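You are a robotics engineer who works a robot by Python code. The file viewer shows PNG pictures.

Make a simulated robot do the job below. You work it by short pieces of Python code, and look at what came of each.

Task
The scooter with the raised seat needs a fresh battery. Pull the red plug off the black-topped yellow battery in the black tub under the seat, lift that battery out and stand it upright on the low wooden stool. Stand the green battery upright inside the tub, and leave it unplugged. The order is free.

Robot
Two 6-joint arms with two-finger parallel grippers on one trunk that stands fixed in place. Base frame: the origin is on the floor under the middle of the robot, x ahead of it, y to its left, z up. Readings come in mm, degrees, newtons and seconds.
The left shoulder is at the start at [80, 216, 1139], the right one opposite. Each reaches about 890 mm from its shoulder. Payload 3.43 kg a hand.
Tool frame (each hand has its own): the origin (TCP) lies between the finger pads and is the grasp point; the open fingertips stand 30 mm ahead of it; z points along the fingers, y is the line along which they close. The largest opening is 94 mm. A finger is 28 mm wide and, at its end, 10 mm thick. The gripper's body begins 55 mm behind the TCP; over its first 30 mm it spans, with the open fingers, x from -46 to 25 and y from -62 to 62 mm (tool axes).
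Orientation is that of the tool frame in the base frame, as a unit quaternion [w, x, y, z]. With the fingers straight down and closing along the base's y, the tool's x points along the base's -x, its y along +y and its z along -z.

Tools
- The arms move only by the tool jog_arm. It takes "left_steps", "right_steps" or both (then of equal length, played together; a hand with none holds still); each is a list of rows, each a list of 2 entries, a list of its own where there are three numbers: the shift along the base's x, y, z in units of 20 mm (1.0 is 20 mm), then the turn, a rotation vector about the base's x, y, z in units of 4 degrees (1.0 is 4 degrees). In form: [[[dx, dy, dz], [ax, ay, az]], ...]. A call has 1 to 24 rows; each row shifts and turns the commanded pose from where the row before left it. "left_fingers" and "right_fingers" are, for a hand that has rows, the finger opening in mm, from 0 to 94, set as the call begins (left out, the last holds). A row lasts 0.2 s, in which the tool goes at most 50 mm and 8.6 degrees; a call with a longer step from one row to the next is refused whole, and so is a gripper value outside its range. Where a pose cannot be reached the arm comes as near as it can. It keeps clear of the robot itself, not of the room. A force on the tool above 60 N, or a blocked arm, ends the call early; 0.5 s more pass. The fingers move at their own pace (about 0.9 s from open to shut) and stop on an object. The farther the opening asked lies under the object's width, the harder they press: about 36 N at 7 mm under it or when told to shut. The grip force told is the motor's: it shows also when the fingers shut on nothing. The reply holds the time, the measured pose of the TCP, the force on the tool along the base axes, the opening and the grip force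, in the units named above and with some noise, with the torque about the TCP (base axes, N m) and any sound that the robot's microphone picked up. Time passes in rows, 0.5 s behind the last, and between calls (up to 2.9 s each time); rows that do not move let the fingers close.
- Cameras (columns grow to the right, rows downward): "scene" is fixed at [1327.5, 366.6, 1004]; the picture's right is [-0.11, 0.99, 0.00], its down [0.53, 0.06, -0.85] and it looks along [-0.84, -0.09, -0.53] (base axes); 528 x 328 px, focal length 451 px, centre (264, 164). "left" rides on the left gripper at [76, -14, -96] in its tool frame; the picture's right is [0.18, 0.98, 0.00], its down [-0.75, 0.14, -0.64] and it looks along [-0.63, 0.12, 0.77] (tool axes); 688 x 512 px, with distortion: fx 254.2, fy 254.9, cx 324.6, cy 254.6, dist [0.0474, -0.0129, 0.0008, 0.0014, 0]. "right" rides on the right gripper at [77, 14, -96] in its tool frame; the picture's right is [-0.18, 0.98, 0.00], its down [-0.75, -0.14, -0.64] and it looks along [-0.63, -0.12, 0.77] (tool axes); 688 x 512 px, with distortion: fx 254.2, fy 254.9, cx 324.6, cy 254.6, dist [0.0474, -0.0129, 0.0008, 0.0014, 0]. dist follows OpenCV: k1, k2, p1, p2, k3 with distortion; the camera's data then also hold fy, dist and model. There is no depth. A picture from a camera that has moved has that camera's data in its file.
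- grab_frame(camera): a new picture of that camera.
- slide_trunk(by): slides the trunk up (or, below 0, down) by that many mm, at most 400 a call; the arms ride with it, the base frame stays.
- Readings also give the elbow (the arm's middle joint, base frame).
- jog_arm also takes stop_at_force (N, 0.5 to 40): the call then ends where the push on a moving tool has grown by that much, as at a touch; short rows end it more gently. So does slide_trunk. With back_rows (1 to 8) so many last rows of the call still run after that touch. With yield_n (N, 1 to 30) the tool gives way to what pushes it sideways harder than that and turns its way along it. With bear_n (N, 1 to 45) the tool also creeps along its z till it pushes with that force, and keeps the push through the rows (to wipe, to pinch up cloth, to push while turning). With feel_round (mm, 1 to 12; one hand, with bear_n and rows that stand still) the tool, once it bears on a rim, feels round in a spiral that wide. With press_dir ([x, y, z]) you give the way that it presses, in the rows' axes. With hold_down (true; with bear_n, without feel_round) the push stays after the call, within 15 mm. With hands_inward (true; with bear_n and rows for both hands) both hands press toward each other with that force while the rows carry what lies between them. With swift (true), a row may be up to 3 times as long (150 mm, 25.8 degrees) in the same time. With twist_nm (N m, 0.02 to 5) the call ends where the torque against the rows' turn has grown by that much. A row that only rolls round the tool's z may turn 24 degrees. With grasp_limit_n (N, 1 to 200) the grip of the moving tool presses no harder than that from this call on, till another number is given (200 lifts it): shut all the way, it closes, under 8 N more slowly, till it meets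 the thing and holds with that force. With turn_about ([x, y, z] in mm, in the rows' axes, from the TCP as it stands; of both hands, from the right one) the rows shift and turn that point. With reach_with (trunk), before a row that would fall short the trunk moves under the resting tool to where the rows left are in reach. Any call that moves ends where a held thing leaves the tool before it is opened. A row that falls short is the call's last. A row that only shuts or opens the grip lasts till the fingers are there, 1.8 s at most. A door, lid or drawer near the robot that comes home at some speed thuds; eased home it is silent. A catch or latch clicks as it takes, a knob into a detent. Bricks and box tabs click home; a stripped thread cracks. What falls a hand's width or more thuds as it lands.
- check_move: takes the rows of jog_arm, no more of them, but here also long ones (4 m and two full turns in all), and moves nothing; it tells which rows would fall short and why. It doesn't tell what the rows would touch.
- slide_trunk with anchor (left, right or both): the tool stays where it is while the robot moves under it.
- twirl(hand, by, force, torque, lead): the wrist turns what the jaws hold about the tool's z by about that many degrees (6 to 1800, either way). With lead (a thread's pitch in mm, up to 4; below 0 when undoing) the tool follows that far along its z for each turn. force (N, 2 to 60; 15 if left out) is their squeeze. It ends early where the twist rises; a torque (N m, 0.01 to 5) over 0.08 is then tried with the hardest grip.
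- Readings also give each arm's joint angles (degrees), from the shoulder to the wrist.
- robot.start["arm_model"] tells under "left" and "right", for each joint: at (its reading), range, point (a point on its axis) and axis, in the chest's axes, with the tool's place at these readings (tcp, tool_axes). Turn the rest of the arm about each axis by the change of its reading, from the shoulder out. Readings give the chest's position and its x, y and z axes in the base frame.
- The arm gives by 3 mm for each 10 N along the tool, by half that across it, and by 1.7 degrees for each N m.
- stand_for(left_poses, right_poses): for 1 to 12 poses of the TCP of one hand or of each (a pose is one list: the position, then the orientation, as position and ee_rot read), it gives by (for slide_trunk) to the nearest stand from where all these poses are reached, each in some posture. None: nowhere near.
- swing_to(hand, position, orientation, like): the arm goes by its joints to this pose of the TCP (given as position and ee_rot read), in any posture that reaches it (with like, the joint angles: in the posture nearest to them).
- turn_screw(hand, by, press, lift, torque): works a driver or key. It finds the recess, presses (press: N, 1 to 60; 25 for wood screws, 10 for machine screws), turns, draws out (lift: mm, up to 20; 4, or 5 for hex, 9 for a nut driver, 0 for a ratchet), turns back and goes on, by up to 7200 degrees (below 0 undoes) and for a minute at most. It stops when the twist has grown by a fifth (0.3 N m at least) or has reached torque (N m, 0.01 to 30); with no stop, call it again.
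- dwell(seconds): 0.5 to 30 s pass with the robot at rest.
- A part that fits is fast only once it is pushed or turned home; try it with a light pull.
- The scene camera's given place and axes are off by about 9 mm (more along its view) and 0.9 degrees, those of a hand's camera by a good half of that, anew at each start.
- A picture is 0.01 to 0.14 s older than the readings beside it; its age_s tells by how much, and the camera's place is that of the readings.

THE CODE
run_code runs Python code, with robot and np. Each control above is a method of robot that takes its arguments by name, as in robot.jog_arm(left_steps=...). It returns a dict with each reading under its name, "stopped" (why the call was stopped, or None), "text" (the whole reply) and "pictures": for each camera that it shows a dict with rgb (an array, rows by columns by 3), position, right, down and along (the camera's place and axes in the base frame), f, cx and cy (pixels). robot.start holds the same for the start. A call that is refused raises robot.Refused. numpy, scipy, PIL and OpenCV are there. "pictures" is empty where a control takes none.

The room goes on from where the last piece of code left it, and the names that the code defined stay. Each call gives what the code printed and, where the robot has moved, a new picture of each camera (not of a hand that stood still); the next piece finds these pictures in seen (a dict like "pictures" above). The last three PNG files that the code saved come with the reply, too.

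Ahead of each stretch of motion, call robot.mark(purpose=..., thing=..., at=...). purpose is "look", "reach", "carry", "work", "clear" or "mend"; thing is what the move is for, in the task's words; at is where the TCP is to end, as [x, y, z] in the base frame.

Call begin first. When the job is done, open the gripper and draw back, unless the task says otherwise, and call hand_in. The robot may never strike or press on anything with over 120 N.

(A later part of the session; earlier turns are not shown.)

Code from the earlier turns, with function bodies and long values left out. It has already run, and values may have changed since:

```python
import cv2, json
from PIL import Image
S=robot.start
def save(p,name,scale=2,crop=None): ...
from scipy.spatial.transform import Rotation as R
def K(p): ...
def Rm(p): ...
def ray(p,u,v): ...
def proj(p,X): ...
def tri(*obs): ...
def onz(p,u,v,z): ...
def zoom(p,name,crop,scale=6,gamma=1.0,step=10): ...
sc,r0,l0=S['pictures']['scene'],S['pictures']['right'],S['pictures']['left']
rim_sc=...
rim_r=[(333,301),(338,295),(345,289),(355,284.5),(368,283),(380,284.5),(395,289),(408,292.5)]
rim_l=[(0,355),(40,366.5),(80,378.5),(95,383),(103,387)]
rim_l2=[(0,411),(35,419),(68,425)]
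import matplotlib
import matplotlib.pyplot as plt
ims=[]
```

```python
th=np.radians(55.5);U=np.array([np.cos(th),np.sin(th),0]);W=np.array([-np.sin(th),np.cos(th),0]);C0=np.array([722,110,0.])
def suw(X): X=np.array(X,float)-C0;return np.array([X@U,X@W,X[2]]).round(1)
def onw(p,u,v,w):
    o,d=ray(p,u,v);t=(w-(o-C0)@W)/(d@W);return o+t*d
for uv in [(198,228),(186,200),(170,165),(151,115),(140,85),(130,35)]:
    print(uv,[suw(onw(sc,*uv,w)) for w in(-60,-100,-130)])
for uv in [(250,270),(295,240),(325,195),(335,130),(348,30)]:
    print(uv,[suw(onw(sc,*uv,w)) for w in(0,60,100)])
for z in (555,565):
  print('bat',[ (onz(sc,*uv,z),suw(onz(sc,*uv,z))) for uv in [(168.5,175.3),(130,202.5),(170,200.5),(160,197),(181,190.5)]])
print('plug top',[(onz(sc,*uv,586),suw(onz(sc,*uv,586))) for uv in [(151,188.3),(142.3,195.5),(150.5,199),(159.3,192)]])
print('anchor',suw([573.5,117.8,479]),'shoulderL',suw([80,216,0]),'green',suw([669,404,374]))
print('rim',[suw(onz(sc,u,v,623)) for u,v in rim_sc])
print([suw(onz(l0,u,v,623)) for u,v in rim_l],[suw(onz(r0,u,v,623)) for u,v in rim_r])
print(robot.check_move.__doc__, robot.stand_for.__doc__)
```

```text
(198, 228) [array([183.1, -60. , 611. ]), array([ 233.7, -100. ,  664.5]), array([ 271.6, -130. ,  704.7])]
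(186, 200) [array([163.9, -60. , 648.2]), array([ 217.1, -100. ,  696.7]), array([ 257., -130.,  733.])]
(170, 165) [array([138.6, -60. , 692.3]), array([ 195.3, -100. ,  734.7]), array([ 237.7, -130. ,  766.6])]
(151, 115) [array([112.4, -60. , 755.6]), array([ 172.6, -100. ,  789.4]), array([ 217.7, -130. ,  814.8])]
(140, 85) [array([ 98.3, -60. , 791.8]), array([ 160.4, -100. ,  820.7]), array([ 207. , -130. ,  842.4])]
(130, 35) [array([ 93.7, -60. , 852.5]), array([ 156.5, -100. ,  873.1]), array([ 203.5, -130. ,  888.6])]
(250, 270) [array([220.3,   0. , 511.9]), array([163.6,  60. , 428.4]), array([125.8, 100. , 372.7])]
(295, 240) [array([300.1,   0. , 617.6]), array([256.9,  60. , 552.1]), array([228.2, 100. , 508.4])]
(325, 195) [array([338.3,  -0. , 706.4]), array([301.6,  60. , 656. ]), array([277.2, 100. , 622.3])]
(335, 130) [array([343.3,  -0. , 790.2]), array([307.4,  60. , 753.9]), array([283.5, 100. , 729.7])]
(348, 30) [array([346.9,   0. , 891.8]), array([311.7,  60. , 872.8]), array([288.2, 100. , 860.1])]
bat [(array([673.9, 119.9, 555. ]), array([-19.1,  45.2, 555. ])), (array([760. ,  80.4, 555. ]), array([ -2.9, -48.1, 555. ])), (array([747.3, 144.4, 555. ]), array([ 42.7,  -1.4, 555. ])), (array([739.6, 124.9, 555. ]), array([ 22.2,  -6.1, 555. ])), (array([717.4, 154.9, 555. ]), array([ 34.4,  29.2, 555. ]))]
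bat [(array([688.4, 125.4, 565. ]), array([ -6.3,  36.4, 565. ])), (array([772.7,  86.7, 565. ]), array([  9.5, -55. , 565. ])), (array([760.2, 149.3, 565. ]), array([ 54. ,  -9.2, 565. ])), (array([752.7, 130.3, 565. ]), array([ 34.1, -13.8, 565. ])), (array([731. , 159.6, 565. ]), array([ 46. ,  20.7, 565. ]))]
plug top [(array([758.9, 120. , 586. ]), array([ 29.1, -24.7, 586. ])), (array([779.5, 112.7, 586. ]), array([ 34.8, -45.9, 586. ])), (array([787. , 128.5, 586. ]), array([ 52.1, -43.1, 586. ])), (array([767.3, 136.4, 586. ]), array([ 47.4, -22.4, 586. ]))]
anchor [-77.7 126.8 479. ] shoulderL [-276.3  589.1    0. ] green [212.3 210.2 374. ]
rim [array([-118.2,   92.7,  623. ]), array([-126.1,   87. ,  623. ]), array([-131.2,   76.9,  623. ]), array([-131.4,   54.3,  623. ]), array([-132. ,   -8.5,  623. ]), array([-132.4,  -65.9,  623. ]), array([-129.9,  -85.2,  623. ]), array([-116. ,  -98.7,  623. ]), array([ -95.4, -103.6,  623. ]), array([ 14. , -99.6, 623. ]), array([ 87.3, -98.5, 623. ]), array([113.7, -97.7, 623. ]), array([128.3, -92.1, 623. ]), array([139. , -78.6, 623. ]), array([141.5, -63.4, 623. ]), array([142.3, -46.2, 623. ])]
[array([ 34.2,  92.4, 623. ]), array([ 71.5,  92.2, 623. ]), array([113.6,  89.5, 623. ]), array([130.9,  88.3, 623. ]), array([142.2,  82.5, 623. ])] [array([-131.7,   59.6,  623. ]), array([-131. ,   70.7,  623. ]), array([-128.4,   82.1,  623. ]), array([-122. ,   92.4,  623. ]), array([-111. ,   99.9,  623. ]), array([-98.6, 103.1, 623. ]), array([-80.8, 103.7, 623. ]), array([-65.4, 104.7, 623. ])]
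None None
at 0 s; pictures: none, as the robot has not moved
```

```python
X,e=tri((sc,71,88),(r0,30,178));print('post base',X,suw(X),e)
for uv in [(0,150),(100,175),(200,200),(300,207),(380,210)]:
    print('near tube',uv,[suw(onw(r0,*uv,w)) for w in (110,125)])
for uv in [(0,127),(30,165),(60,207),(100,262)]:
    print('far tube',uv,[suw(onw(sc,*uv,w)) for w in (-110,-125)])
print('screw',[suw(onw(r0,319,215,w)) for w in (120,135,150)],[suw(onw(sc,37,180,-w)) for w in (120,135,150)])
print('plate',[suw(onw(sc,67,80,w)) for w in (60,80,100)],[suw(onw(r0,45,320,-w)) for w in (60,80,100)])
print('spring',[suw(onw(r0,5,80,w)) for w in (130,150,170)])
AM=S['arm_model']
def fk(hand,q,cz):
    m=AM[hand];T=np.eye(4);pts=[]
    for i in range(7):
        a=np.array(m['axis'][i]);p=np.array(m['point'][i]);pts.append((T@np.r_[p,1])[:3])
        if np.linalg.norm(a)<.5: continue
        Rr=R.from_rotvec(a/np.linalg.norm(a)*np.radians(q[i]-m['at'][i])).as_matrix()
        A=np.eye(4);A[:3,:3]=Rr;A[:3,3]=p-Rr@p;T=T@A
    off=np.array([0,0,cz])
    return (T@np.r_[m['tcp'],1])[:3]+off, T[:3,:3]@np.array(m['tool_axes']).T, np.array(pts)+off
from scipy.optimize import least_squares
def ik(hand,pos,Rt,cz,q0=None):
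    m=AM[hand];idx=[0,1,3,4,5,6];q=np.array(m['at'] if q0 is None else q0,float)
    lo=np.array([m['range'][i][0] for i in idx]);hi=np.array([m['range'][i][1] for i in idx]);lo[2]=13
    def f(x):
        qq=q.copy();qq[idx]=x;p,Rr,_=fk(hand,qq,cz)
        return np.r_[p-pos,R.from_matrix(Rr@Rt.T).as_rotvec()*300]
    s=least_squares(f,np.clip(q[idx],lo+.01,hi-.01),bounds=(lo,hi));q[idx]=s.x
    return q.round(1),round(float(np.linalg.norm(s.fun)),1)
R0=np.diag([-1.,1,-1])
def ori(yaw,tilt=0): return (R.from_euler('z',yaw,degrees=True)*R.from_euler('y',-tilt,degrees=True)).as_matrix()@R0
def xyz(u,w,z): return C0+u*U+w*W+np.array([0,0,z])
print(ori(-34.5,10).round(2))
for cz in (900,950,1000):
    for nm,p,o in [('plug',xyz(42,-34,593),ori(-34.5,12)),('above',xyz(35,-10,700),ori(-34.5,12)),('bat',xyz(40,-8,563),ori(-34.5,8)),('lift',xyz(40,-8,730),ori(-34.5,8)),('out',xyz(20,190,730),ori(-34.5,8)),('stool',np.array([205,600,232]),ori(68,8)),('green',np.array([669,404,372]),ori(55.5,8))]:
        print(cz,nm,*ik('left',p,o,cz))
```

```text
post base [ 424.6 -176.3  607.3] [-404.4   82.9  607.3] [1.1, 1.1]
near tube (0, 150) [array([-406.4,  110. ,  621.5]), array([-388.1,  125. ,  640.4])]
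near tube (100, 175) [array([-353.8,  110. ,  611.4]), array([-340.9,  125. ,  631.4])]
near tube (200, 200) [array([-285.9,  110. ,  598.1]), array([-280. ,  125. ,  619.5])]
near tube (300, 207) [array([-195.3,  110. ,  544.4]), array([-198.8,  125. ,  571.3])]
near tube (380, 210) [array([-72.4, 110. , 464.8]), array([-88.5, 125. , 499.9])]
far tube (0, 127) [array([-309.5, -110. ,  614.9]), array([-256.3, -125. ,  638.9])]
far tube (30, 165) [array([-216.5, -110. ,  569.4]), array([-169.1, -125. ,  596.1])]
far tube (60, 207) [array([-134.9, -110. ,  515.1]), array([ -92.5, -125. ,  545.2])]
far tube (100, 262) [array([ -30. , -110. ,  449.2]), array([   5.9, -125. ,  483.3])]
screw [array([-175.4,  120. ,  563.7]), array([-181.3,  135. ,  590.4]), array([-187.2,  150. ,  617.1])] [array([-174.5, -120. ,  560.5]), array([-127.7, -135. ,  588.9]), array([ -80.9, -150. ,  617.4])]
plate [array([-362.3,   60. ,  643.4]), array([-406.7,   80. ,  625.9]), array([-451. ,  100. ,  608.5])] [array([-396.8,  -60. ,  643.9]), array([-407.4,  -80. ,  633.7]), array([-418.1, -100. ,  623.5])]
spring [array([-443.3,  130. ,  562.6]), array([-409.1,  150. ,  601.3]), array([-374.9,  170. ,  639.9])]
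[[-0.81  0.57  0.14]
 [ 0.56  0.82 -0.1 ]
 [-0.17  0.   -0.98]]
900 plug [ -5.7  64.4   0.   35.2   5.8 -89.  -28.4] 0.0
900 above [  -5.2   64.4    0.    54.9    6.2 -108.7  -26.7] 0.0
900 bat [ -5.4  59.7   0.   40.    3.9 -92.7 -28.7] 0.0
900 lift [  -5.4   70.5    0.    48.     4.2 -111.4  -27.4] 0.0
900 out [   4.4   36.9    0.   100.9    8.1 -115.   -33.5] 133.3
900 stool [ 72.3   6.1   0.   70.7   0.6 -68.8  -4.5] 0.0
900 green [ 16.1  49.2   0.   26.1  -5.4 -69.2  41.1] 0.0
950 plug [ -5.7  65.4   0.   24.2   5.9 -79.1 -29.4] 0.0
950 above [  -5.2   60.3    0.    54.     6.  -103.8  -27.3] 0.0
950 bat [ -5.4  60.3   0.   29.7   3.9 -83.  -29.4] 0.0
950 lift [  -5.4   65.9    0.    48.3    4.1 -107.2  -27.7] 0.0
950 out [   4.3   32.6    0.   101.7    7.2 -115.   -34.2] 104.3
950 stool [ 72.3  10.5   0.   54.9   0.7 -57.5  -4.6] 0.0
950 green [ 16.1  51.4   0.   13.   -5.9 -56.8  42.2] 18.1
1000 plug [ -5.7  66.5   0.   13.    6.2 -68.2 -30.4] 8.3
1000 above [ -5.2  57.2   0.   51.2   5.9 -97.9 -27.9] 0.0
1000 bat [ -5.4  64.    0.   13.    4.1 -69.4 -30.3] 6.5
1000 lift [  -5.4   62.4    0.    46.5    4.  -101.9  -28.1] 0.0
1000 out [   4.2   29.4    0.   101.1    6.5 -115.   -34.8] 73.8
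1000 stool [ 72.3  21.2   0.   26.6   0.9 -39.8  -4.9] 0.0
1000 green [ 16.2  47.7   0.   13.   -6.1 -51.1  42.6] 43.4
at 0 s; pictures: none, as the robot has not moved
```

```python
from scipy.interpolate import CubicSpline, PchipInterpolator
from scipy.spatial.transform import Slerp
def q2R(q): return R.from_quat([q[1],q[2],q[3],q[0]]).as_matrix()
def R2q(M): q=R.from_matrix(M).as_quat();return [float(q[3]),float(q[0]),float(q[1]),float(q[2])]
CMD={h:[np.array(S[h+'_position'],float),q2R(S[h+'_ee_rot'])] for h in('left','right')}
LAST=S
def path(hand,wps,n,ease=True,start=None):
    p0,Ra=start if start is not None else CMD[hand]
    P=np.array([p0]+[np.array(w[0],float) for w in wps]);Rs=[Ra]
    for w in wps: Rs.append(Rs[-1] if w[1] is None else w[1])
    Rs=R.from_matrix(np.array(Rs))
    d=[max(np.linalg.norm(P[i+1]-P[i]),np.degrees((Rs[i+1]*Rs[i].inv()).magnitude())*5.5,1e-3) for i in range(len(P)-1)]
    s=np.r_[0,np.cumsum(d)]
    f=PchipInterpolator(s,P);sl=Slerp(s,Rs)
    if ease and n>=4:
        k=min(3,n//3);v=np.ones(n)
        for i in range(k): v[i]=v[-1-i]=(i+1)/(k+1)
    else: v=np.ones(n)
    t=np.clip(np.r_[0,np.cumsum(v)]/v.sum()*s[-1],0,s[-1])
    pp=f(t);rr=sl(t)
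    rows=[[((pp[i+1]-pp[i])/20).round(4).tolist(),(np.degrees((rr[i+1]*rr[i].inv()).as_rotvec())/4).round(4).tolist()] for i in range(n)]
    return rows,pp,rr.as_matrix()
def mx(rows): return round(max(np.linalg.norm(r[0]) for r in rows)*20,1),round(max(np.linalg.norm(r[1]) for r in rows)*4,1)
def show(r):
    global LAST;LAST=r
    print('stopped',r['stopped'])
    for h in('left','right'):
        if h+'_position' in r: print(h,r[h+'_position'],suw(r[h+'_position']),'F',r[h+'_force'],'T',r[h+'_torque'],'open',r[h+'_opening'],r[h+'_grasp_force'],'q',r[h+'_joint angles'])
    print('chest',r.get('chest position'),[l for l in r['text'].split('\n') if not l.startswith(('left_','right_','chest','time_s','trunk'))])
def jog(L=None,Rr=None,**kw):
    a={}
    if L: a['left_steps']=L[0]
    if Rr: a['right_steps']=Rr[0]
    r=robot.jog_arm(**a,**kw)
    for h,x in(('left',L),('right',Rr)):
        if x: CMD[h]=[x[1][-1].copy(),x[2][-1].copy()] if not r['stopped'] else [np.array(r[h+'_position'],float),q2R(r[h+'_ee_rot'])]
    show(r);return r
pr,Rr_,pts=fk('right',[-22,14,0,141,0,-92,0],1139);print(pr,suw(pr),Rr_.round(2),pts[3])
Lp=path('left',[(xyz(50,290,735),ori(-20,12)),(xyz(15,50,855),ori(-34.5,12))],16)
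Rp=path('right',[((pr+CMD['right'][0])/2+[0,0,-5],ori(11,35)),(pr,Rr_)],16)
print(mx(Lp[0]),mx(Rp[0]))
for h,P_ in(('left',Lp),('right',Rp)):
    q=None
    for p,o in list(zip(P_[1],P_[2]))[::2]:
        q,e=ik(h,p,o,1139,q);print(h,suw(p),q,e)
print(robot.check_move(left_steps=Lp[0],right_steps=Rp[0])['text'])
```

```text
[519.30577259 -38.25229253 975.76505236] [-237.    83.1  975.8] [[-0.42 -0.37  0.83]
 [-0.17  0.93  0.33]
 [-0.89  0.   -0.45]] [ 194.44028536 -169.4607654   796.51913811]
(np.float64(40.0), np.float64(3.9)) (np.float64(26.6), np.float64(5.1))
left [151.3 494.2 683.8] [  43.    15.3    0.    97.5    0.  -112.9  -43. ] 0.0
left [135.  468.9 687.6] [  39.8   13.6    0.   100.7    1.3 -113.3  -41.8] 0.0
left [100.9 409.2 699.9] [  31.8   11.2    0.   106.2    3.9 -113.8  -38.4] 0.0
left [ 68.9 341.1 718.5] [  22.6   11.4    0.   109.1    6.3 -113.5  -34.7] 0.0
left [ 45.1 274.1 740.6] [  14.3   14.8    0.   108.3    7.5 -113.1  -31.7] 0.0
left [ 28.1 206.2 768.9] [   6.7   22.2    0.   102.8    6.9 -114.6  -28.4] 0.0
left [ 17.7 136.9 803.8] [   0.9   31.7    0.    93.7    6.6 -114.9  -26.8] 0.0
left [ 14.6  76.  838.9] [  -2.8   41.6    0.    82.3    6.5 -113.3  -27. ] 0.0
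left [ 15.  50. 855.] [  -4.    46.4    0.    76.1    6.5 -112.   -27.5] 0.0
right [-197.3  185.6  706.8] [ -35.4   20.     0.    94.9    0.  -114.8   35.4] 0.0
right [-199.2  180.7  718.4] [ -35.5   18.9    0.    98.7   -2.  -114.3   33.6] 0.0
right [-203.8  168.9  747.5] [ -35.7   16.6    0.   107.    -6.3 -112.6   29. ] 0.0
right [-209.3  154.5  784. ] [ -35.6   14.5    0.   115.6  -10.3 -109.8   23.5] 0.0
right [-215.2  139.3  823.4] [ -34.8   12.9    0.   123.2  -13.1 -106.1   17.8] 0.0
right [-221.5  123.2  865.7] [ -32.4   11.8    0.   130.   -12.3 -101.6   12.1] 0.0
right [-228.1  106.   912.4] [-28.5  11.9   0.  135.9  -8.4 -97.1   6.6] 0.0
right [-234.3   90.1  956.2] [-24.1  13.1   0.  139.7  -2.9 -93.5   1.9] 0.0
right [-237.    83.1  975.8] [-22.  14.   0. 141.  -0. -92.   0.] 0.0
every row is in reach
at 0 s; pictures: scene
```

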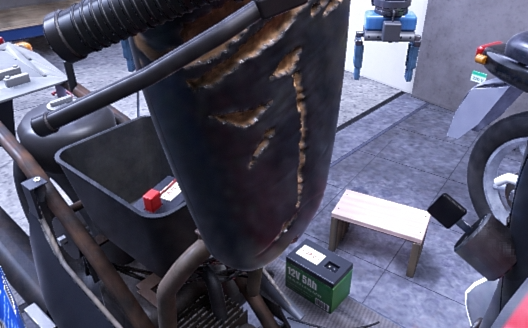

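```python
robot.mark(purpose='reach',thing='red plug',at=Lp[1][-1].round().tolist())
r=jog(Lp,Rp)
```

```text
stopped None
left [688.6, 150.2, 854.5] [ 14.2  50.3 854.5] F [-0.9, 1.1, -0.3] T [-0.03, 0.01, -0.02] open 93.9 0.0 q [-4.3, 46.4, 0.0, 76.1, 6.2, -112.1, -27.3]
right [520.3, -37.7, 974.9] [-236.    82.6  974.9] F [0.6, 0.3, 0.1] T [-0.02, 0.04, 0.01] open 94.2 0.1 q [-21.9, 14.2, 0.0, 141.1, 0.0, -92.3, -0.2]
chest [-0.7, 0.3, 1138.7] ["left joints allow a turn about the tool's z of: [140.0, -200.0]", "right joints allow a turn about the tool's z of: [170.0, -170.0]"]
at 4 s; pictures: scene, right, left
```

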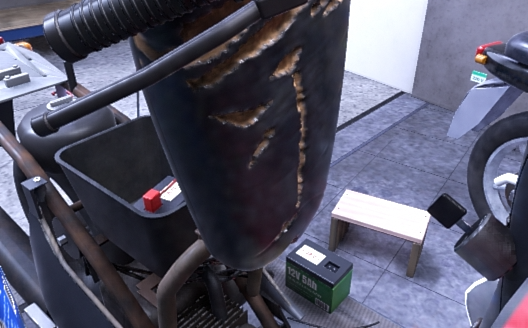

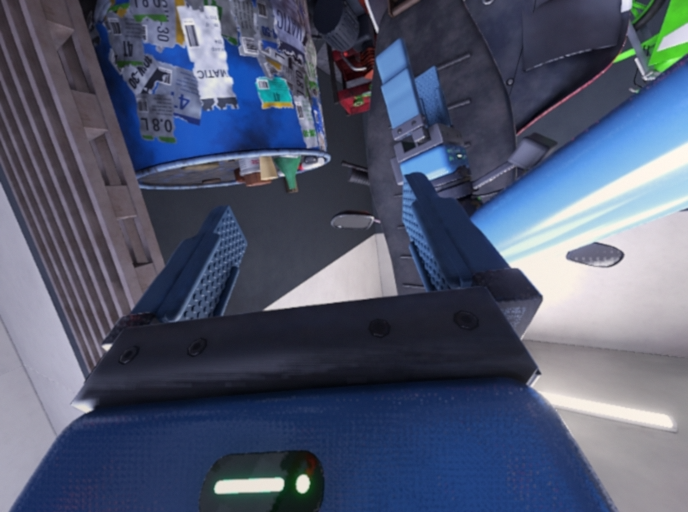

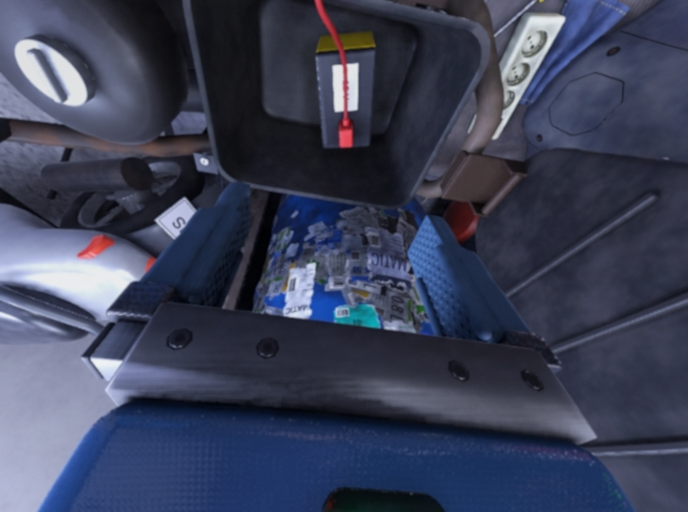

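```python
l1,r1,sc1=seen['left'],seen['right'],seen['scene']
zoom(l1,'a.png',(170,0,510,220),4,0.55,20)
zoom(l1,'b.png',(295,10,395,160),8,0.7)
zoom(r1,'c.png',(330,0,600,260),4,0.7,20)
```

```text
at 4 s; pictures: a.png, b.png, c.png
```

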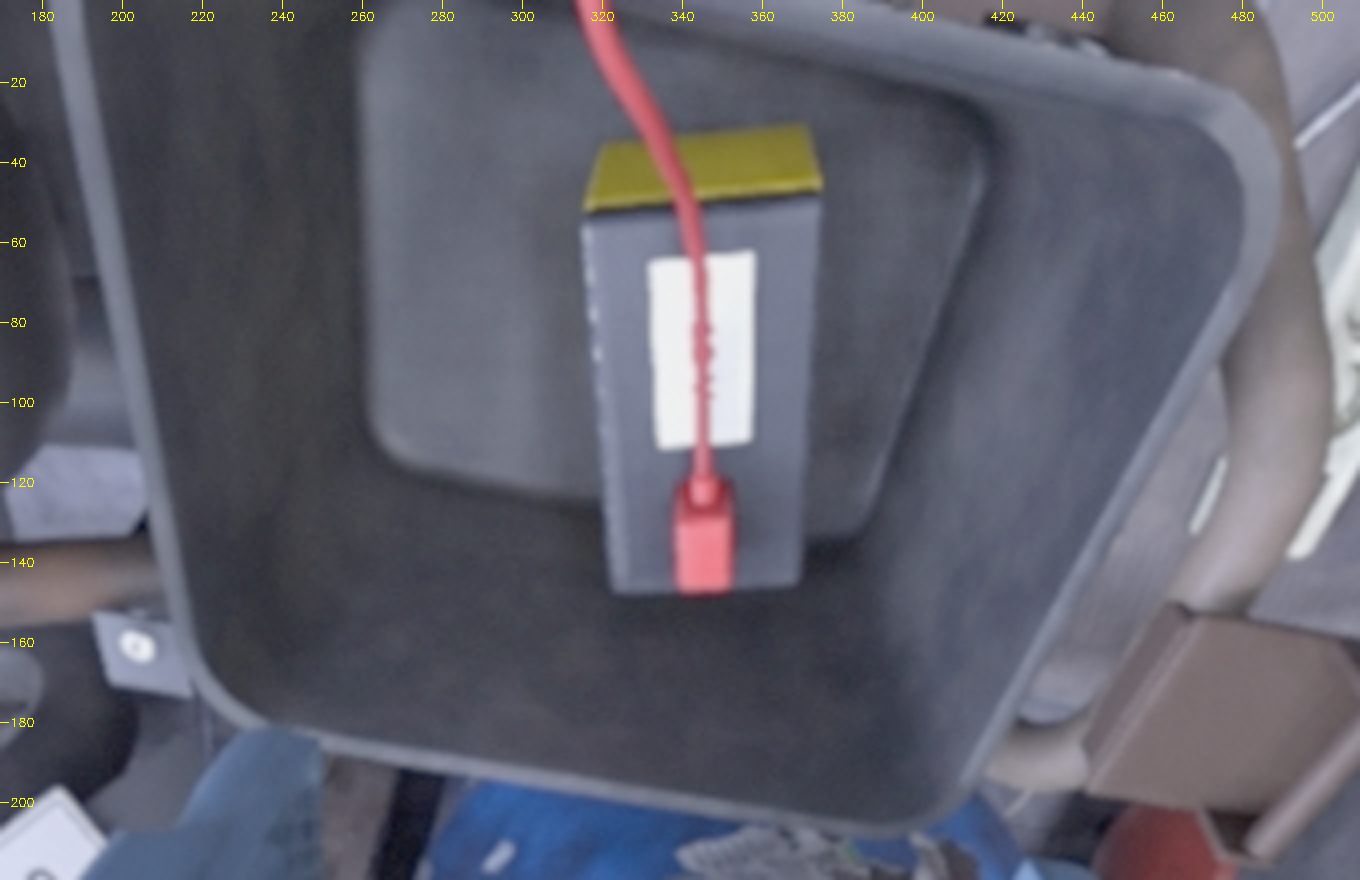

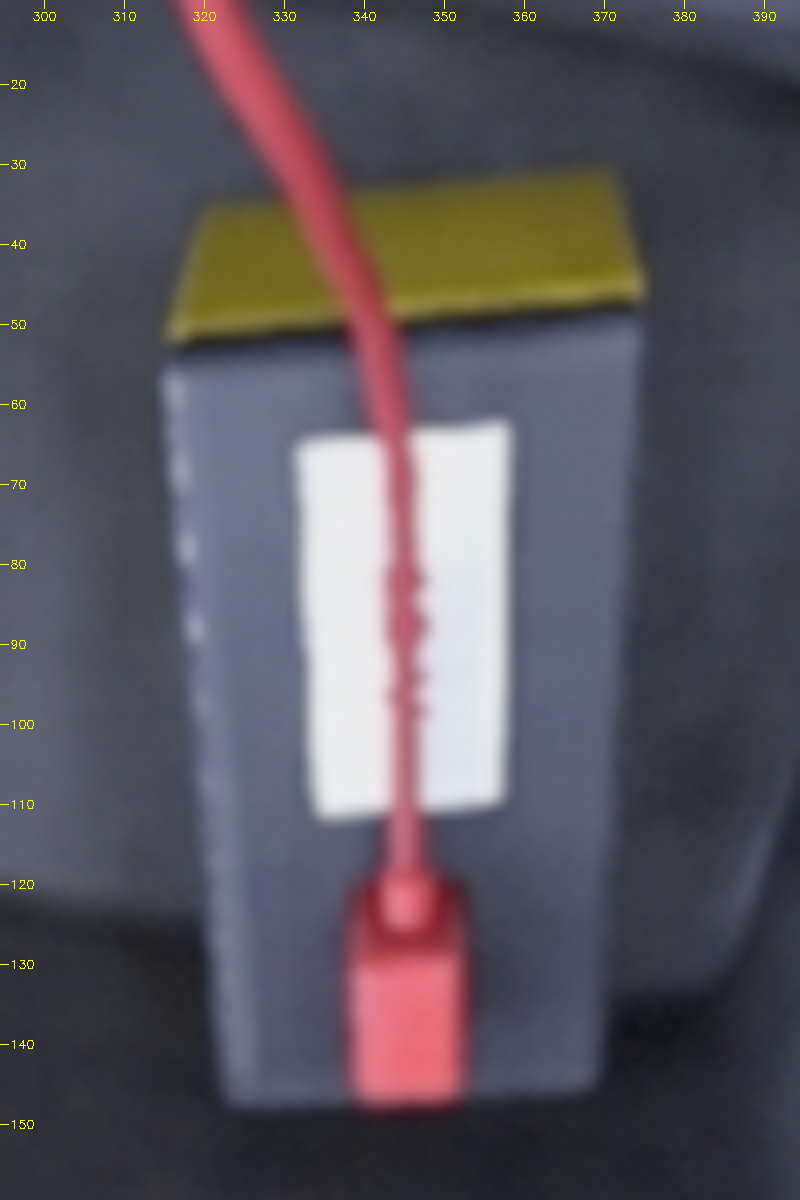

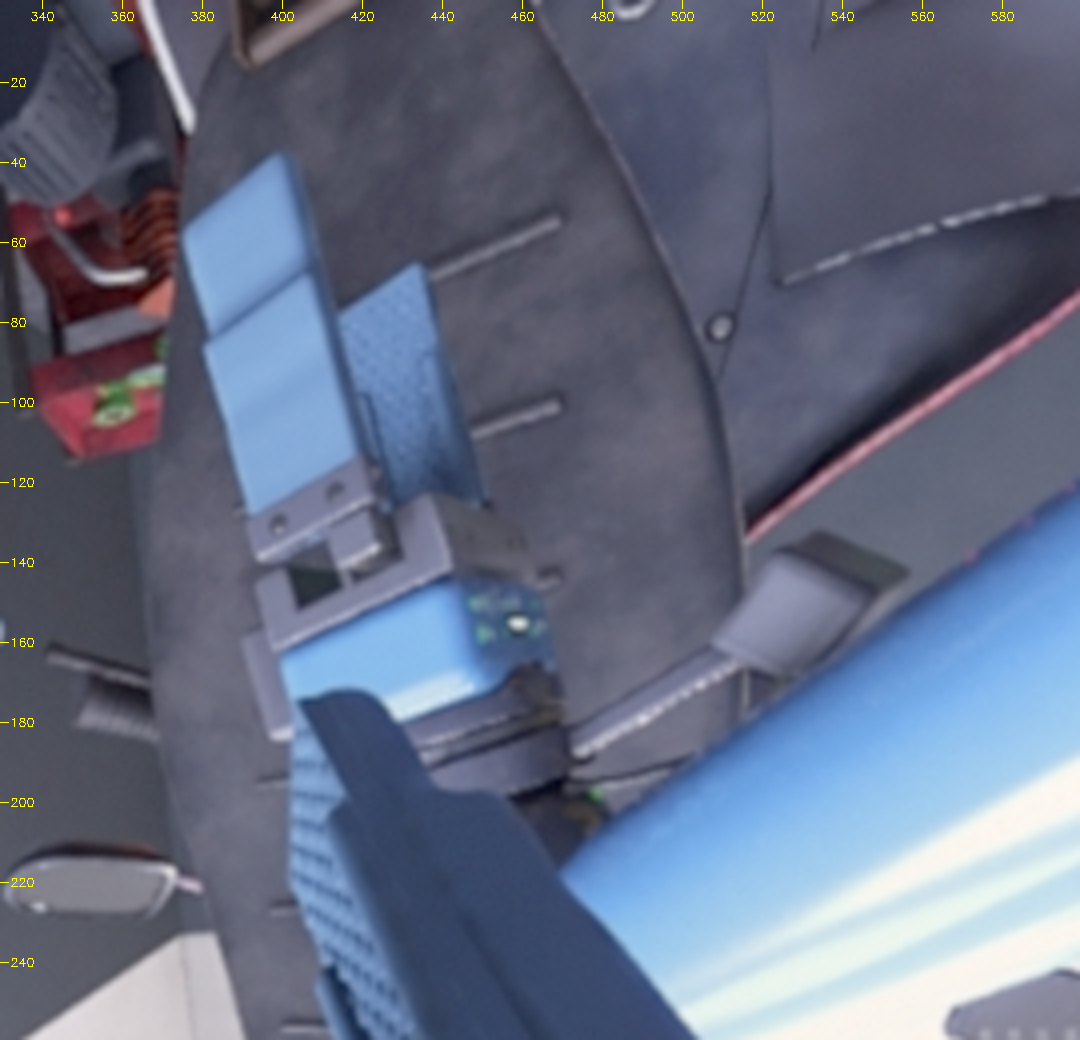

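```python
def T(name,*o):
    X,e=tri(*o);print(name,X,suw(X),e);return X
T('plug nr',(sc,151,188.3),(l1,338.3,129.3));T('plug fr',(sc,142.3,195.5),(l1,339,148));T('plug ff',(sc,150.5,199),(l1,352,147.5));T('plug nf',(sc,159.3,192),(l1,352.3,128.6))
T('bat nr',(sc,168.5,175.3),(l1,315.3,55));T('label ff',(sc,170,200.5),(l1,357.5,109.7));T('label fr',(sc,160,197),(l1,334,112))
T('screw far',(sc,37,180),(l1,204,161.3))
for z in (555,560,565):
    P=[onz(l1,*uv,z) for uv in[(315.3,55),(375,50.5),(369.5,146),(322.3,148)]]
    print(z,[suw(p) for p in P],[round(np.linalg.norm(P[i]-P[(i+1)%4]),1) for i in range(4)],'yaw',np.degrees(np.arctan2(*(P[2]+P[3]-P[0]-P[1])[1::-1])).round(1))
for z in (470,476,482): print('bottom',[suw(onz(l1,*uv,z)) for uv in[(320,35),(371.5,30.5)]])
print('floor',[suw(onz(l1,*uv,476)) for uv in[(260,10),(262,100),(272,116),(318,125),(380,135),(388,122),(416,45),(410,24),(340,5)]])
print('rim in',[suw(onz(l1,*uv,624)) for uv in[(190,0),(203,85),(220,160),(235,178),(300,190),(390,204),(408,195),(445,120),(480,60),(470,33),(420,21),(350,4)]])
# left hand camera seen from the right camera, in the left tool frame
pL=np.array(LAST['left_position']);RL=q2R(LAST['left_ee_rot'])
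def intool(p,u,v,y):
    o,d=ray(p,u,v);o=RL.T@(o-pL);d=RL.T@d;return (o+d*(y-o[1])/d[1]).round(0)
for uv in[(533,132),(524,137),(508,160),(525,168),(548,146),(557,142)]: print(uv,[intool(r1,*uv,y) for y in(-35,-14,7)])
print(proj(r1,[pL+RL@np.array(x) for x in[(76,-14,-96),(14,-47,30),(-14,-47,30),(14,47,30)]]))
print('seat rib',T('rib',(r1,469,55),(l1,655,197)))
```

```text
plug nr [759.2 124.4 585.8] [ 32.9 -22.5 585.8] [4.2, 4.2]
plug fr [782.6 117.3 588. ] [ 40.3 -45.8 588. ] [3.1, 3.1]
plug ff [789.6 133.7 587.7] [ 57.8 -42.3 587.7] [3.9, 3.9]
plug nf [766.4 141.2 585. ] [ 50.9 -18.9 585. ] [5.0, 5.0]
bat nr [680.2 126.3 559.2] [-10.2  43.7 559.2] [3.9, 3.9]
label ff [756.1 152.9 561.8] [ 54.7  -3.8 561.8] [4.9, 4.9]
label fr [745.5 127.1 559.5] [ 27.4  -9.7 559.5] [0.1, 0.1]
screw far [730.5 -94.3 566. ] [-163.6 -122.7  566. ] [1.1, 1.1]
555 [array([ -7.7,  45.6, 555. ]), array([ 60.6,  62.8, 555. ]), array([ 91.7, -48.6, 555. ]), array([ 20.7, -66.2, 555. ])] [np.float64(70.4), np.float64(115.6), np.float64(73.1), np.float64(115.3)] yaw -19.6
560 [array([ -7.6,  46.9, 560. ]), array([ 59.8,  63.8, 560. ]), array([ 90.4, -46.1, 560. ]), array([ 20.5, -63.4, 560. ])] [np.float64(69.5), np.float64(114.1), np.float64(72.0), np.float64(113.8)] yaw -19.6
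565 [array([ -7.5,  48.2, 565. ]), array([ 59. ,  64.9, 565. ]), array([ 89.2, -43.6, 565. ]), array([ 20.2, -60.6, 565. ])] [np.float64(68.6), np.float64(112.7), np.float64(71.1), np.float64(112.3)] yaw -19.6
bottom [array([ -6.3,  46.5, 470. ]), array([ 62.4,  64.1, 470. ])]
bottom [array([ -6.2,  47.8, 476. ]), array([ 61.5,  65.1, 476. ])]
bottom [array([ -6.1,  49.1, 482. ]), array([ 60.7,  66.2, 482. ])]
floor [array([-87.2,  57. , 476. ]), array([-86.2, -49.5, 476. ]), array([-69.6, -71.2, 476. ]), array([ 10.4, -70.1, 476. ]), array([122.7, -65.7, 476. ]), array([128.2, -41.9, 476. ]), array([127.1,  61.7, 476. ]), array([109.3,  80.3, 476. ]), array([ 14.1,  81. , 476. ])]
rim in [array([-119.1,   79.4,  624. ]), array([-120.6,   14.5,  624. ]), array([-115.4,  -73.1,  624. ]), array([-98.3, -98. , 624. ]), array([ -4.3, -98.9, 624. ]), array([135.4, -96.4, 624. ]), array([154.7, -75. , 624. ]), array([149.1,  32. , 624. ]), array([151.1,  88.3, 624. ]), array([129.4, 104.6, 624. ]), array([ 81.5, 104.2, 624. ]), array([ 17.6, 103.4, 624. ])]
(533, 132) [array([ 87., -35., -93.]), array([ 87., -14., -91.]), array([ 86.,   7., -89.])]
(524, 137) [array([ 80., -35., -94.]), array([ 80., -14., -92.]), array([ 79.,   7., -90.])]
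(508, 160) [array([  66.,  -35., -108.]), array([  64.,  -14., -107.]), array([  63.,    7., -107.])]
(525, 168) [array([  76.,  -35., -120.]), array([  75.,  -14., -120.]), array([  74.,    7., -120.])]
(548, 146) [array([  93.,  -35., -108.]), array([  94.,  -14., -108.]), array([  94.,    7., -107.])]
(557, 142) [array([  99.,  -35., -108.]), array([ 100.,  -14., -107.]), array([ 101.,    7., -106.])]
[[519.96664947 142.98492402]
 [408.26840819  44.99225531]
 [383.0694232   64.95335342]
 [436.51853362  70.04071101]]
rib [847.3 383.1 744. ] [296.   51.4 744. ] [2.5, 2.5]
seat rib [847.3 383.1 744. ]
at 4 s; pictures: none, as the robot has not moved
```

```python
def toolpts(p,rd,hand,pts):
    P=np.array(rd[hand+'_position']);Rt=q2R(rd[hand+'_ee_rot']);return proj(p,[P+Rt@np.array(x,float) for x in pts])
pts=[(14,-47,30),(-14,-47,30),(14,47,30),(-14,47,30),(14,-57,30),(14,57,30),(14,-47,0),(14,47,0),(-14,47,0),(-14,-47,0),(0,0,0),(0,0,30)]
uv=toolpts(l1,LAST,'left',pts);print(uv.round(1))
im=dict(l1);im['rgb']=l1['rgb'].copy()
for u_,v_ in uv: im['rgb'][int(round(v_)),int(round(u_))]=(255,0,0)
zoom(im,'a.png',(170,160,290,320),7,0.6)
zoom(im,'b.png',(390,190,520,350),7,0.6)
```

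```text
[[241.1 176.7]
 [242.5 222.1]
 [412.9 206.4]
 [394.7 245.3]
 [220.9 173.1]
 [429.8 209.2]
 [223.6 205.8]
 [429.9 238.4]
 [406.6 279.7]
 [227.5 255.2]
 [325.7 247.1]
 [325.6 214.6]]
at 4 s; pictures: a.png, b.png
```

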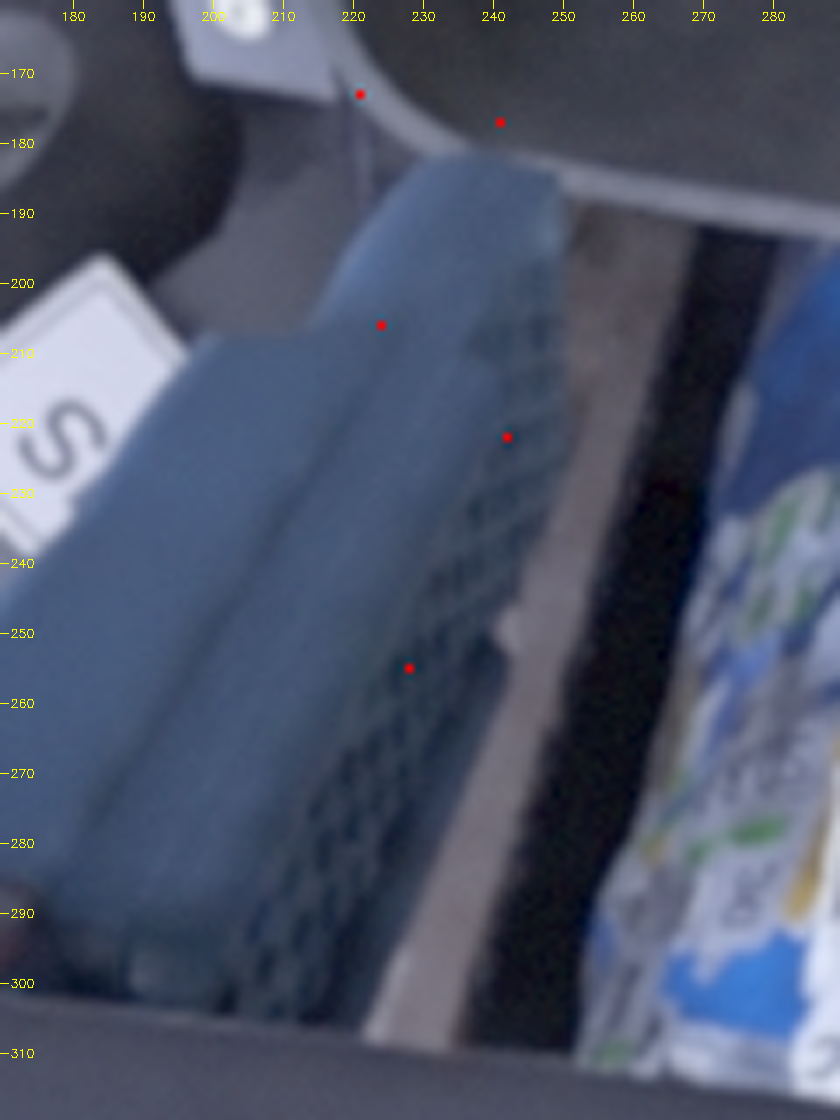

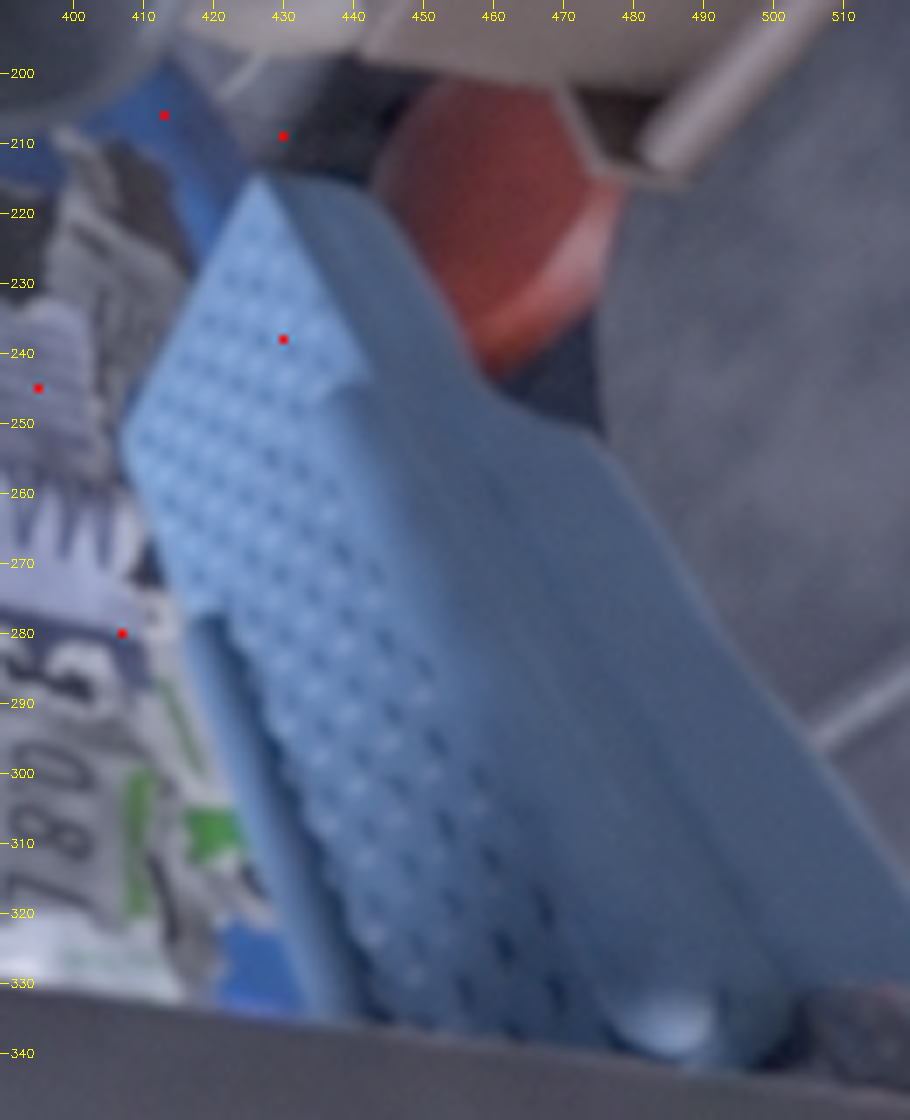

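```python
for p,n in[(sc,'scene'),(sc1,'scene'),(l0,'left'),(l1,'left'),(r0,'right'),(r1,'right')]: p['cam']=n
CAL={n:np.zeros(6) for n in('scene','left','right')}
def cor(p,c=None):
    c=CAL[p['cam']] if c is None else c
    M=Rm(p);u_,_,vt=np.linalg.svd(M);M=u_@vt;q=dict(p);q['position']=np.array(p['position'])+M@c[:3]
    M2=M@R.from_rotvec(np.radians(c[3:])).as_matrix();q['right'],q['down'],q['along']=M2.T;return q
OBS={
'gA':[(sc,306,238.5),(r0,533.5,165.3)],'gB':[(sc,352.3,263),(r0,580.5,190),(l0,281.5,257)],'gC':[(sc,333.5,283.5),(r0,543,220),(l0,261.5,274)],'gD':[(sc,286,256.3),(r0,500,198.5)],
'gDb':[(sc,285.5,285.5),(r0,479,179.5)],'gBb':[(sc,349,293),(l0,287,234.5)],
'gl1':[(sc,315.8,265),(r0,534,203.5),(l0,247,258.5)],'gl2':[(sc,326,255.7),(r0,550.5,188.7),(l0,256,250)],'gl3':[(sc,304.3,244),(r0,529,177.2)],'gl4':[(sc,295,252.3),(r0,513,192.7)],
'pin1':[(sc,329.2,266),(r0,549,199.2),(l0,259.8,259)],
'stool':[(sc,421.5,239.5),(l0,437,55.5)],'nail':[(sc,420,232),(l0,445,34)],
'pnr':[(sc,151,188.3),(l1,338.3,129.3)],'pfr':[(sc,142.3,195.5),(l1,339,148)],'pff':[(sc,150.5,199),(l1,352,147.5)],'pnf':[(sc,159.3,192),(l1,352.3,128.6)],
'bnr':[(sc,168.5,175.3),(l1,315.3,55)],'lff':[(sc,170,200.5),(l1,357.5,109.7)],'screw':[(sc,37,180),(l1,204,161.3)],
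'rib':[(r1,469,55),(l1,655,197)],'bolt':[(r0,565.3,216),(l0,313.7,276)],
}
def tp(rd,h,x): return np.array(rd[h+'_position'])+q2R(rd[h+'_ee_rot'])@np.array(x,float)
RD1=LAST
FIX=[(l1,tp(RD1,'left',(14,-47,30)),250,184),(l1,tp(RD1,'left',(14,47,30)),426.5,214),(l1,tp(RD1,'left',(-14,47,30)),407,252),
(l0,tp(S,'left',(14,-47,30)),250,184),(l0,tp(S,'left',(14,47,30)),426.5,214),(l0,tp(S,'left',(-14,47,30)),407,252),
(r0,tp(S,'right',(14,47,30)),403.5,174),(r0,tp(S,'right',(14,-47,30)),228.5,206),(r0,tp(S,'right',(-14,-47,30)),247,245),
(r1,tp(RD1,'left',(-14,-47,30)),376,58),(r1,tp(RD1,'left',(14,47,30)),435,65),
(sc,tp(S,'left',(-14,-52,30)),356.5,79.5),(sc,tp(S,'left',(-14,52,30)),408,81.5)]
def ba():
    names=list(OBS);X0=np.array([tri(*OBS[n])[0] for n in names]);cams=['scene','left','right']
    sg=np.array([5,5,8,.55,.55,.55]+[3,3,4,.33,.33,.33]*2)
    def f(x):
        c={n:x[6*i:6*i+6] for i,n in enumerate(cams)};X=x[18:].reshape(-1,3);res=[x[:18]/sg];cache={}
        def g(p):
            if id(p) not in cache: cache[id(p)]=cor(p,c[p['cam']])
            return cache[id(p)]
        for n,P in zip(names,X):
            for p,u_,v_ in OBS[n]: res.append((proj(g(p),P)[0]-[u_,v_])/0.8)
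        for p,P,u_,v_ in FIX: res.append((proj(g(p),P)[0]-[u_,v_])/(1.8 if p['cam']!='scene' else 1.0))
        return np.concatenate(res)
    s=least_squares(f,np.r_[np.zeros(18),X0.ravel()],loss='soft_l1')
    for i,n in enumerate(cams): CAL[n]=s.x[6*i:6*i+6];print(n,CAL[n].round(2))
    print('rms',np.sqrt(np.mean(s.fun[18:]**2)).round(2),'fix',s.fun[-2*len(FIX):].round(1))
    return dict(zip(names,s.x[18:].reshape(-1,3)))
PT=ba()
for n,P in PT.items(): print(n,P.round(1),suw(P))
```

```text
scene [ 3.23 -1.21  2.54  0.13  0.02  0.1 ]
left [-4.64 -3.7   3.73  0.05 -0.3  -0.17]
right [ 4.42 -1.85  4.07 -0.65  0.04  0.1 ]
rms 0.43 fix [-0.1 -1.1 -0.5 -0.9 -0.8 -0.2  0.7  0.5  0.7  0.9  0.1  1.5  0.1  0.2
 -0.2 -0.6  0.3 -0.2  2.1  0.6 -0.1 -0.3 -0.1 -0.  -0.7 -0. ]
gA [611.7 376.2 380.1] [156.9 241.7 380.1]
gB [672.9 467.6 380.4] [266.9 243.  380.4]
gC [729.1 429.5 379.4] [267.3 175.1 379.4]
gD [666.2 339.7 378.8] [157.7 176.1 378.8]
gDb [666.7 340.  297.3] [158.2 175.8 297.3]
gBb [673.4 469.3 298.2] [268.6 243.6 298.2]
gl1 [686.7 398.9 381.9] [218.1 192.7 381.9]
gl2 [660.6 416.7 382.3] [218.  224.3 382.3]
gl3 [630.8 373.9 382.4] [165.8 224.7 382.4]
gl4 [656.4 356.7 381.9] [166.1 193.8 381.9]
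pin1 [684.5 423.9 379.5] [237.5 208.7 379.5]
stool [314.1 704.8 148.1] [259.2 673.  148.1]
nail [283.7 704.7 149.5] [241.8 698.  149.5]
pnr [752.9 122.6 586. ] [ 27.9 -18.3 586. ]
pfr [776.1 115.3 588. ] [ 35.  -41.6 588. ]
pff [783.  131.6 587.4] [ 52.3 -38.  587.4]
pnf [759.9 139.4 584.9] [ 45.7 -14.6 584.9]
bnr [675.3 124.7 560.4] [-14.3  46.8 560.4]
lff [750.  150.9 561.7] [4.960e+01 1.000e-01 5.617e+02]
screw [724.6 -93.9 567.9] [-166.6 -117.7  567.9]
rib [806.4 344.1 770. ] [240.7  63.  770. ]
bolt [802.  551.1 288.4] [408.9 183.9 288.4]
at 4 s; pictures: none, as the robot has not moved
```

```python
c1=cor(l1)
for z in (560,562):
    P=[onz(c1,*uv,z) for uv in[(315.3,55),(375,50.5),(369.5,146),(322.3,148)]]
    print(z,[suw(p) for p in P],[round(np.linalg.norm(P[i]-P[(i+1)%4]),1) for i in range(4)],'yaw',np.degrees(np.arctan2(*(P[2]+P[3]-P[0]-P[1])[1::-1])).round(1),np.mean(P,0))
P=[onz(c1,*uv,586.5) for uv in[(338.3,129.3),(352.3,128.6),(352,147.5),(339,148)]];print('plug',np.mean(P,0),suw(np.mean(P,0)),[round(np.linalg.norm(P[i]-P[(i+1)%4]),1) for i in range(4)])
for z in (470,476,482): print('bottom',[suw(onz(c1,*uv,z)) for uv in[(320,35),(371.5,30.5)]])
print('floor',[suw(onz(c1,*uv,478)) for uv in[(260,10),(262,100),(272,116),(318,125),(380,135),(388,122),(416,45),(410,24),(340,5)]])
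print('rim in',[suw(onz(c1,*uv,624)) for uv in[(190,0),(203,85),(220,160),(235,178),(300,190),(390,204),(408,195),(445,120),(480,60),(470,33),(420,21),(350,4)]])
cs=cor(sc);print('rim sc',[suw(onz(cs,u,v,624)) for u,v in rim_sc])
print('anchor',suw(tri((cor(r0),384,201.5),(cor(l0),1,212))[0]))
print('lead',[suw(onz(c1,*uv,z)) for uv,z in[((317,0),632),((330,25),625),((341,48),612),((344.5,70),600),((345,118),578)]])
print(onz(cs,346,188.5,149),onz(cs,331,212,149),onz(cs,421.5,239.5,149),onz(cs,431,212,149))
```

```text
560 [array([-14.4,  46.6, 560. ]), array([ 52. ,  63.3, 560. ]), array([ 82. , -45.1, 560. ]), array([ 13. , -62.2, 560. ])] [np.float64(68.5), np.float64(112.5), np.float64(71.0), np.float64(112.2)] yaw -19.7 [740.225 137.675 560.   ]
562 [array([-14.4,  47.1, 562. ]), array([ 51.7,  63.7, 562. ]), array([ 81.5, -44.1, 562. ]), array([ 12.9, -61. , 562. ])] [np.float64(68.2), np.float64(111.8), np.float64(70.6), np.float64(111.5)] yaw -19.7 [739.475 137.95  562.   ]
plug [768.025 127.3   586.5  ] [ 40.3 -28.1 586.5] [np.float64(18.5), np.float64(25.8), np.float64(18.3), np.float64(25.9)]
bottom [array([-13.5,  46. , 470. ]), array([ 54.2,  63.4, 470. ])]
bottom [array([-13.5,  47.3, 476. ]), array([ 53.4,  64.4, 476. ])]
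bottom [array([-13.4,  48.6, 482. ]), array([ 52.7,  65.5, 482. ])]
floor [array([-93.3,  56.8, 478. ]), array([-92.6, -48.2, 478. ]), array([-76.2, -69.5, 478. ]), array([  2.7, -68.3, 478. ]), array([113. , -63.9, 478. ]), array([118.5, -40.7, 478. ]), array([117.6,  61.3, 478. ]), array([100.1,  79.6, 478. ]), array([  6.6,  80.4, 478. ])]
rim in [array([-123.9,   79. ,  624. ]), array([-125.6,   15. ,  624. ]), array([-120.6,  -71.4,  624. ]), array([-103.6,  -95.9,  624. ]), array([-11.1, -96.6, 624. ]), array([126. , -93.8, 624. ]), array([145. , -72.7, 624. ]), array([139.7,  32.2, 624. ]), array([141.7,  87.6, 624. ]), array([120.5, 103.4, 624. ]), array([ 73.6, 103.1, 624. ]), array([ 10.9, 102.5, 624. ])]
rim sc [array([-119.3,   98.9,  624. ]), array([-127.3,   93.2,  624. ]), array([-132.5,   83.1,  624. ]), array([-132.5,   60.6,  624. ]), array([-133.2,   -2.5,  624. ]), array([-133.5,  -60. ,  624. ]), array([-131.1,  -79.4,  624. ]), array([-116.9,  -93. ,  624. ]), array([-96.3, -98. , 624. ]), array([ 13.7, -94.2, 624. ]), array([ 87.2, -93.3, 624. ]), array([113.7, -92.6, 624. ]), array([128.4, -87.1, 624. ]), array([139. , -73.6, 624. ]), array([141.6, -58.4, 624. ]), array([142.4, -41.2, 624. ])]
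anchor [-77.4 129.8 484. ]
lead [array([-16.8, 100.8, 632. ]), array([ -3.2,  86.7, 625. ]), array([ 10.8,  70.1, 612. ]), array([ 19.3,  50.3, 600. ]), array([ 34.3,  -6. , 578. ])]
[ 86.2 502.4 149. ] [217.3 451.5 149. ] [315.6 703.4 149. ] [184.  755.3 149. ]
at 4 s; pictures: none, as the robot has not moved
```

```python
def slide(by,**kw):
    z0=LAST['chest position'][2]
    r=robot.slide_trunk(by=by,**kw)
    dz=by if not r['stopped'] else r['chest position'][2]-z0
    for h in('left','right'):
        if kw.get('anchor') not in(h,'both'): CMD[h][0]=CMD[h][0]+[0,0,dz]
    show(r);return r
robot.mark(purpose='reach',thing='red plug',at=(CMD['left'][0]+[0,0,-185]).round().tolist())
r=slide(-185)
```

```text
stopped None
left [688.2, 148.8, 669.3] [ 12.8  49.8 669.3] F [0.3, -0.7, 0.5] T [0.0, 0.01, -0.02] open 93.9 0.1 q [-4.2, 46.3, 0.0, 76.1, 6.2, -111.9, -27.3]
right [521.1, -38.9, 792.9] [-236.5   81.2  792.9] F [0.6, 0.1, -0.1] T [-0.02, -0.02, -0.02] open 94.2 0.1 q [-22.0, 14.1, 0.0, 141.1, -0.1, -92.2, -0.1]
chest [-1.8, -0.4, 954.4] []
at 7 s; pictures: scene, right, left
```

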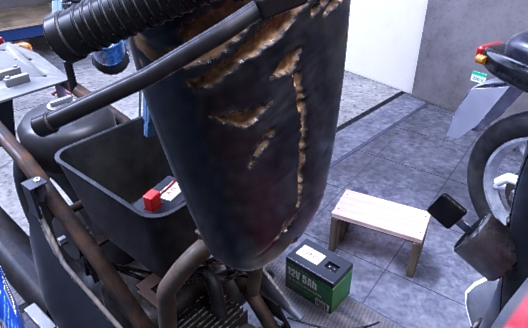

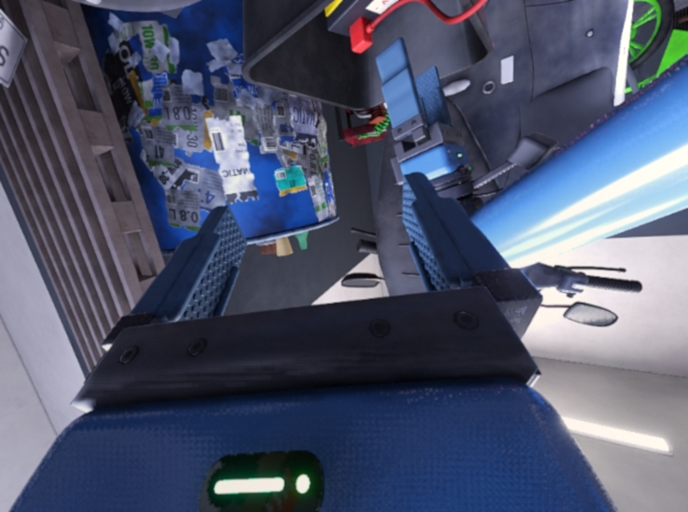

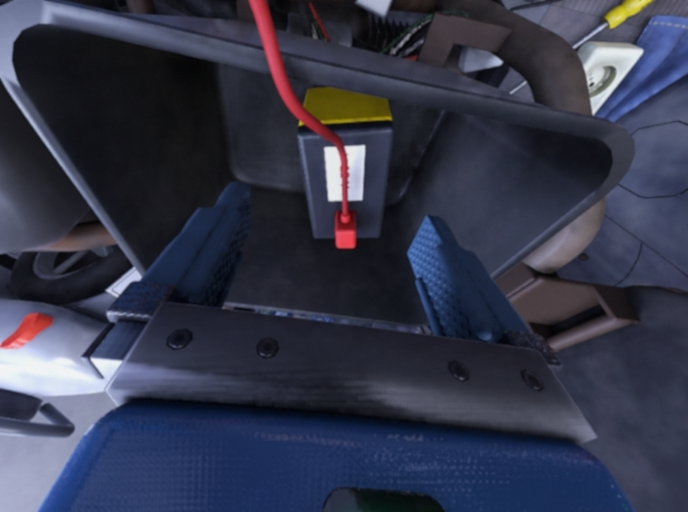

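```python
l2,r2=seen['left'],seen['right'];l2['cam']='left';r2['cam']='right';RD2=LAST
zoom(l2,'a.png',(280,75,410,260),6,0.7)
zoom(r2,'b.png',(310,0,500,90),7,0.7)
zoom(l2,'c.png',(0,0,688,330),2,0.5,50)
```

```text
at 7 s; pictures: a.png, b.png, c.png
```

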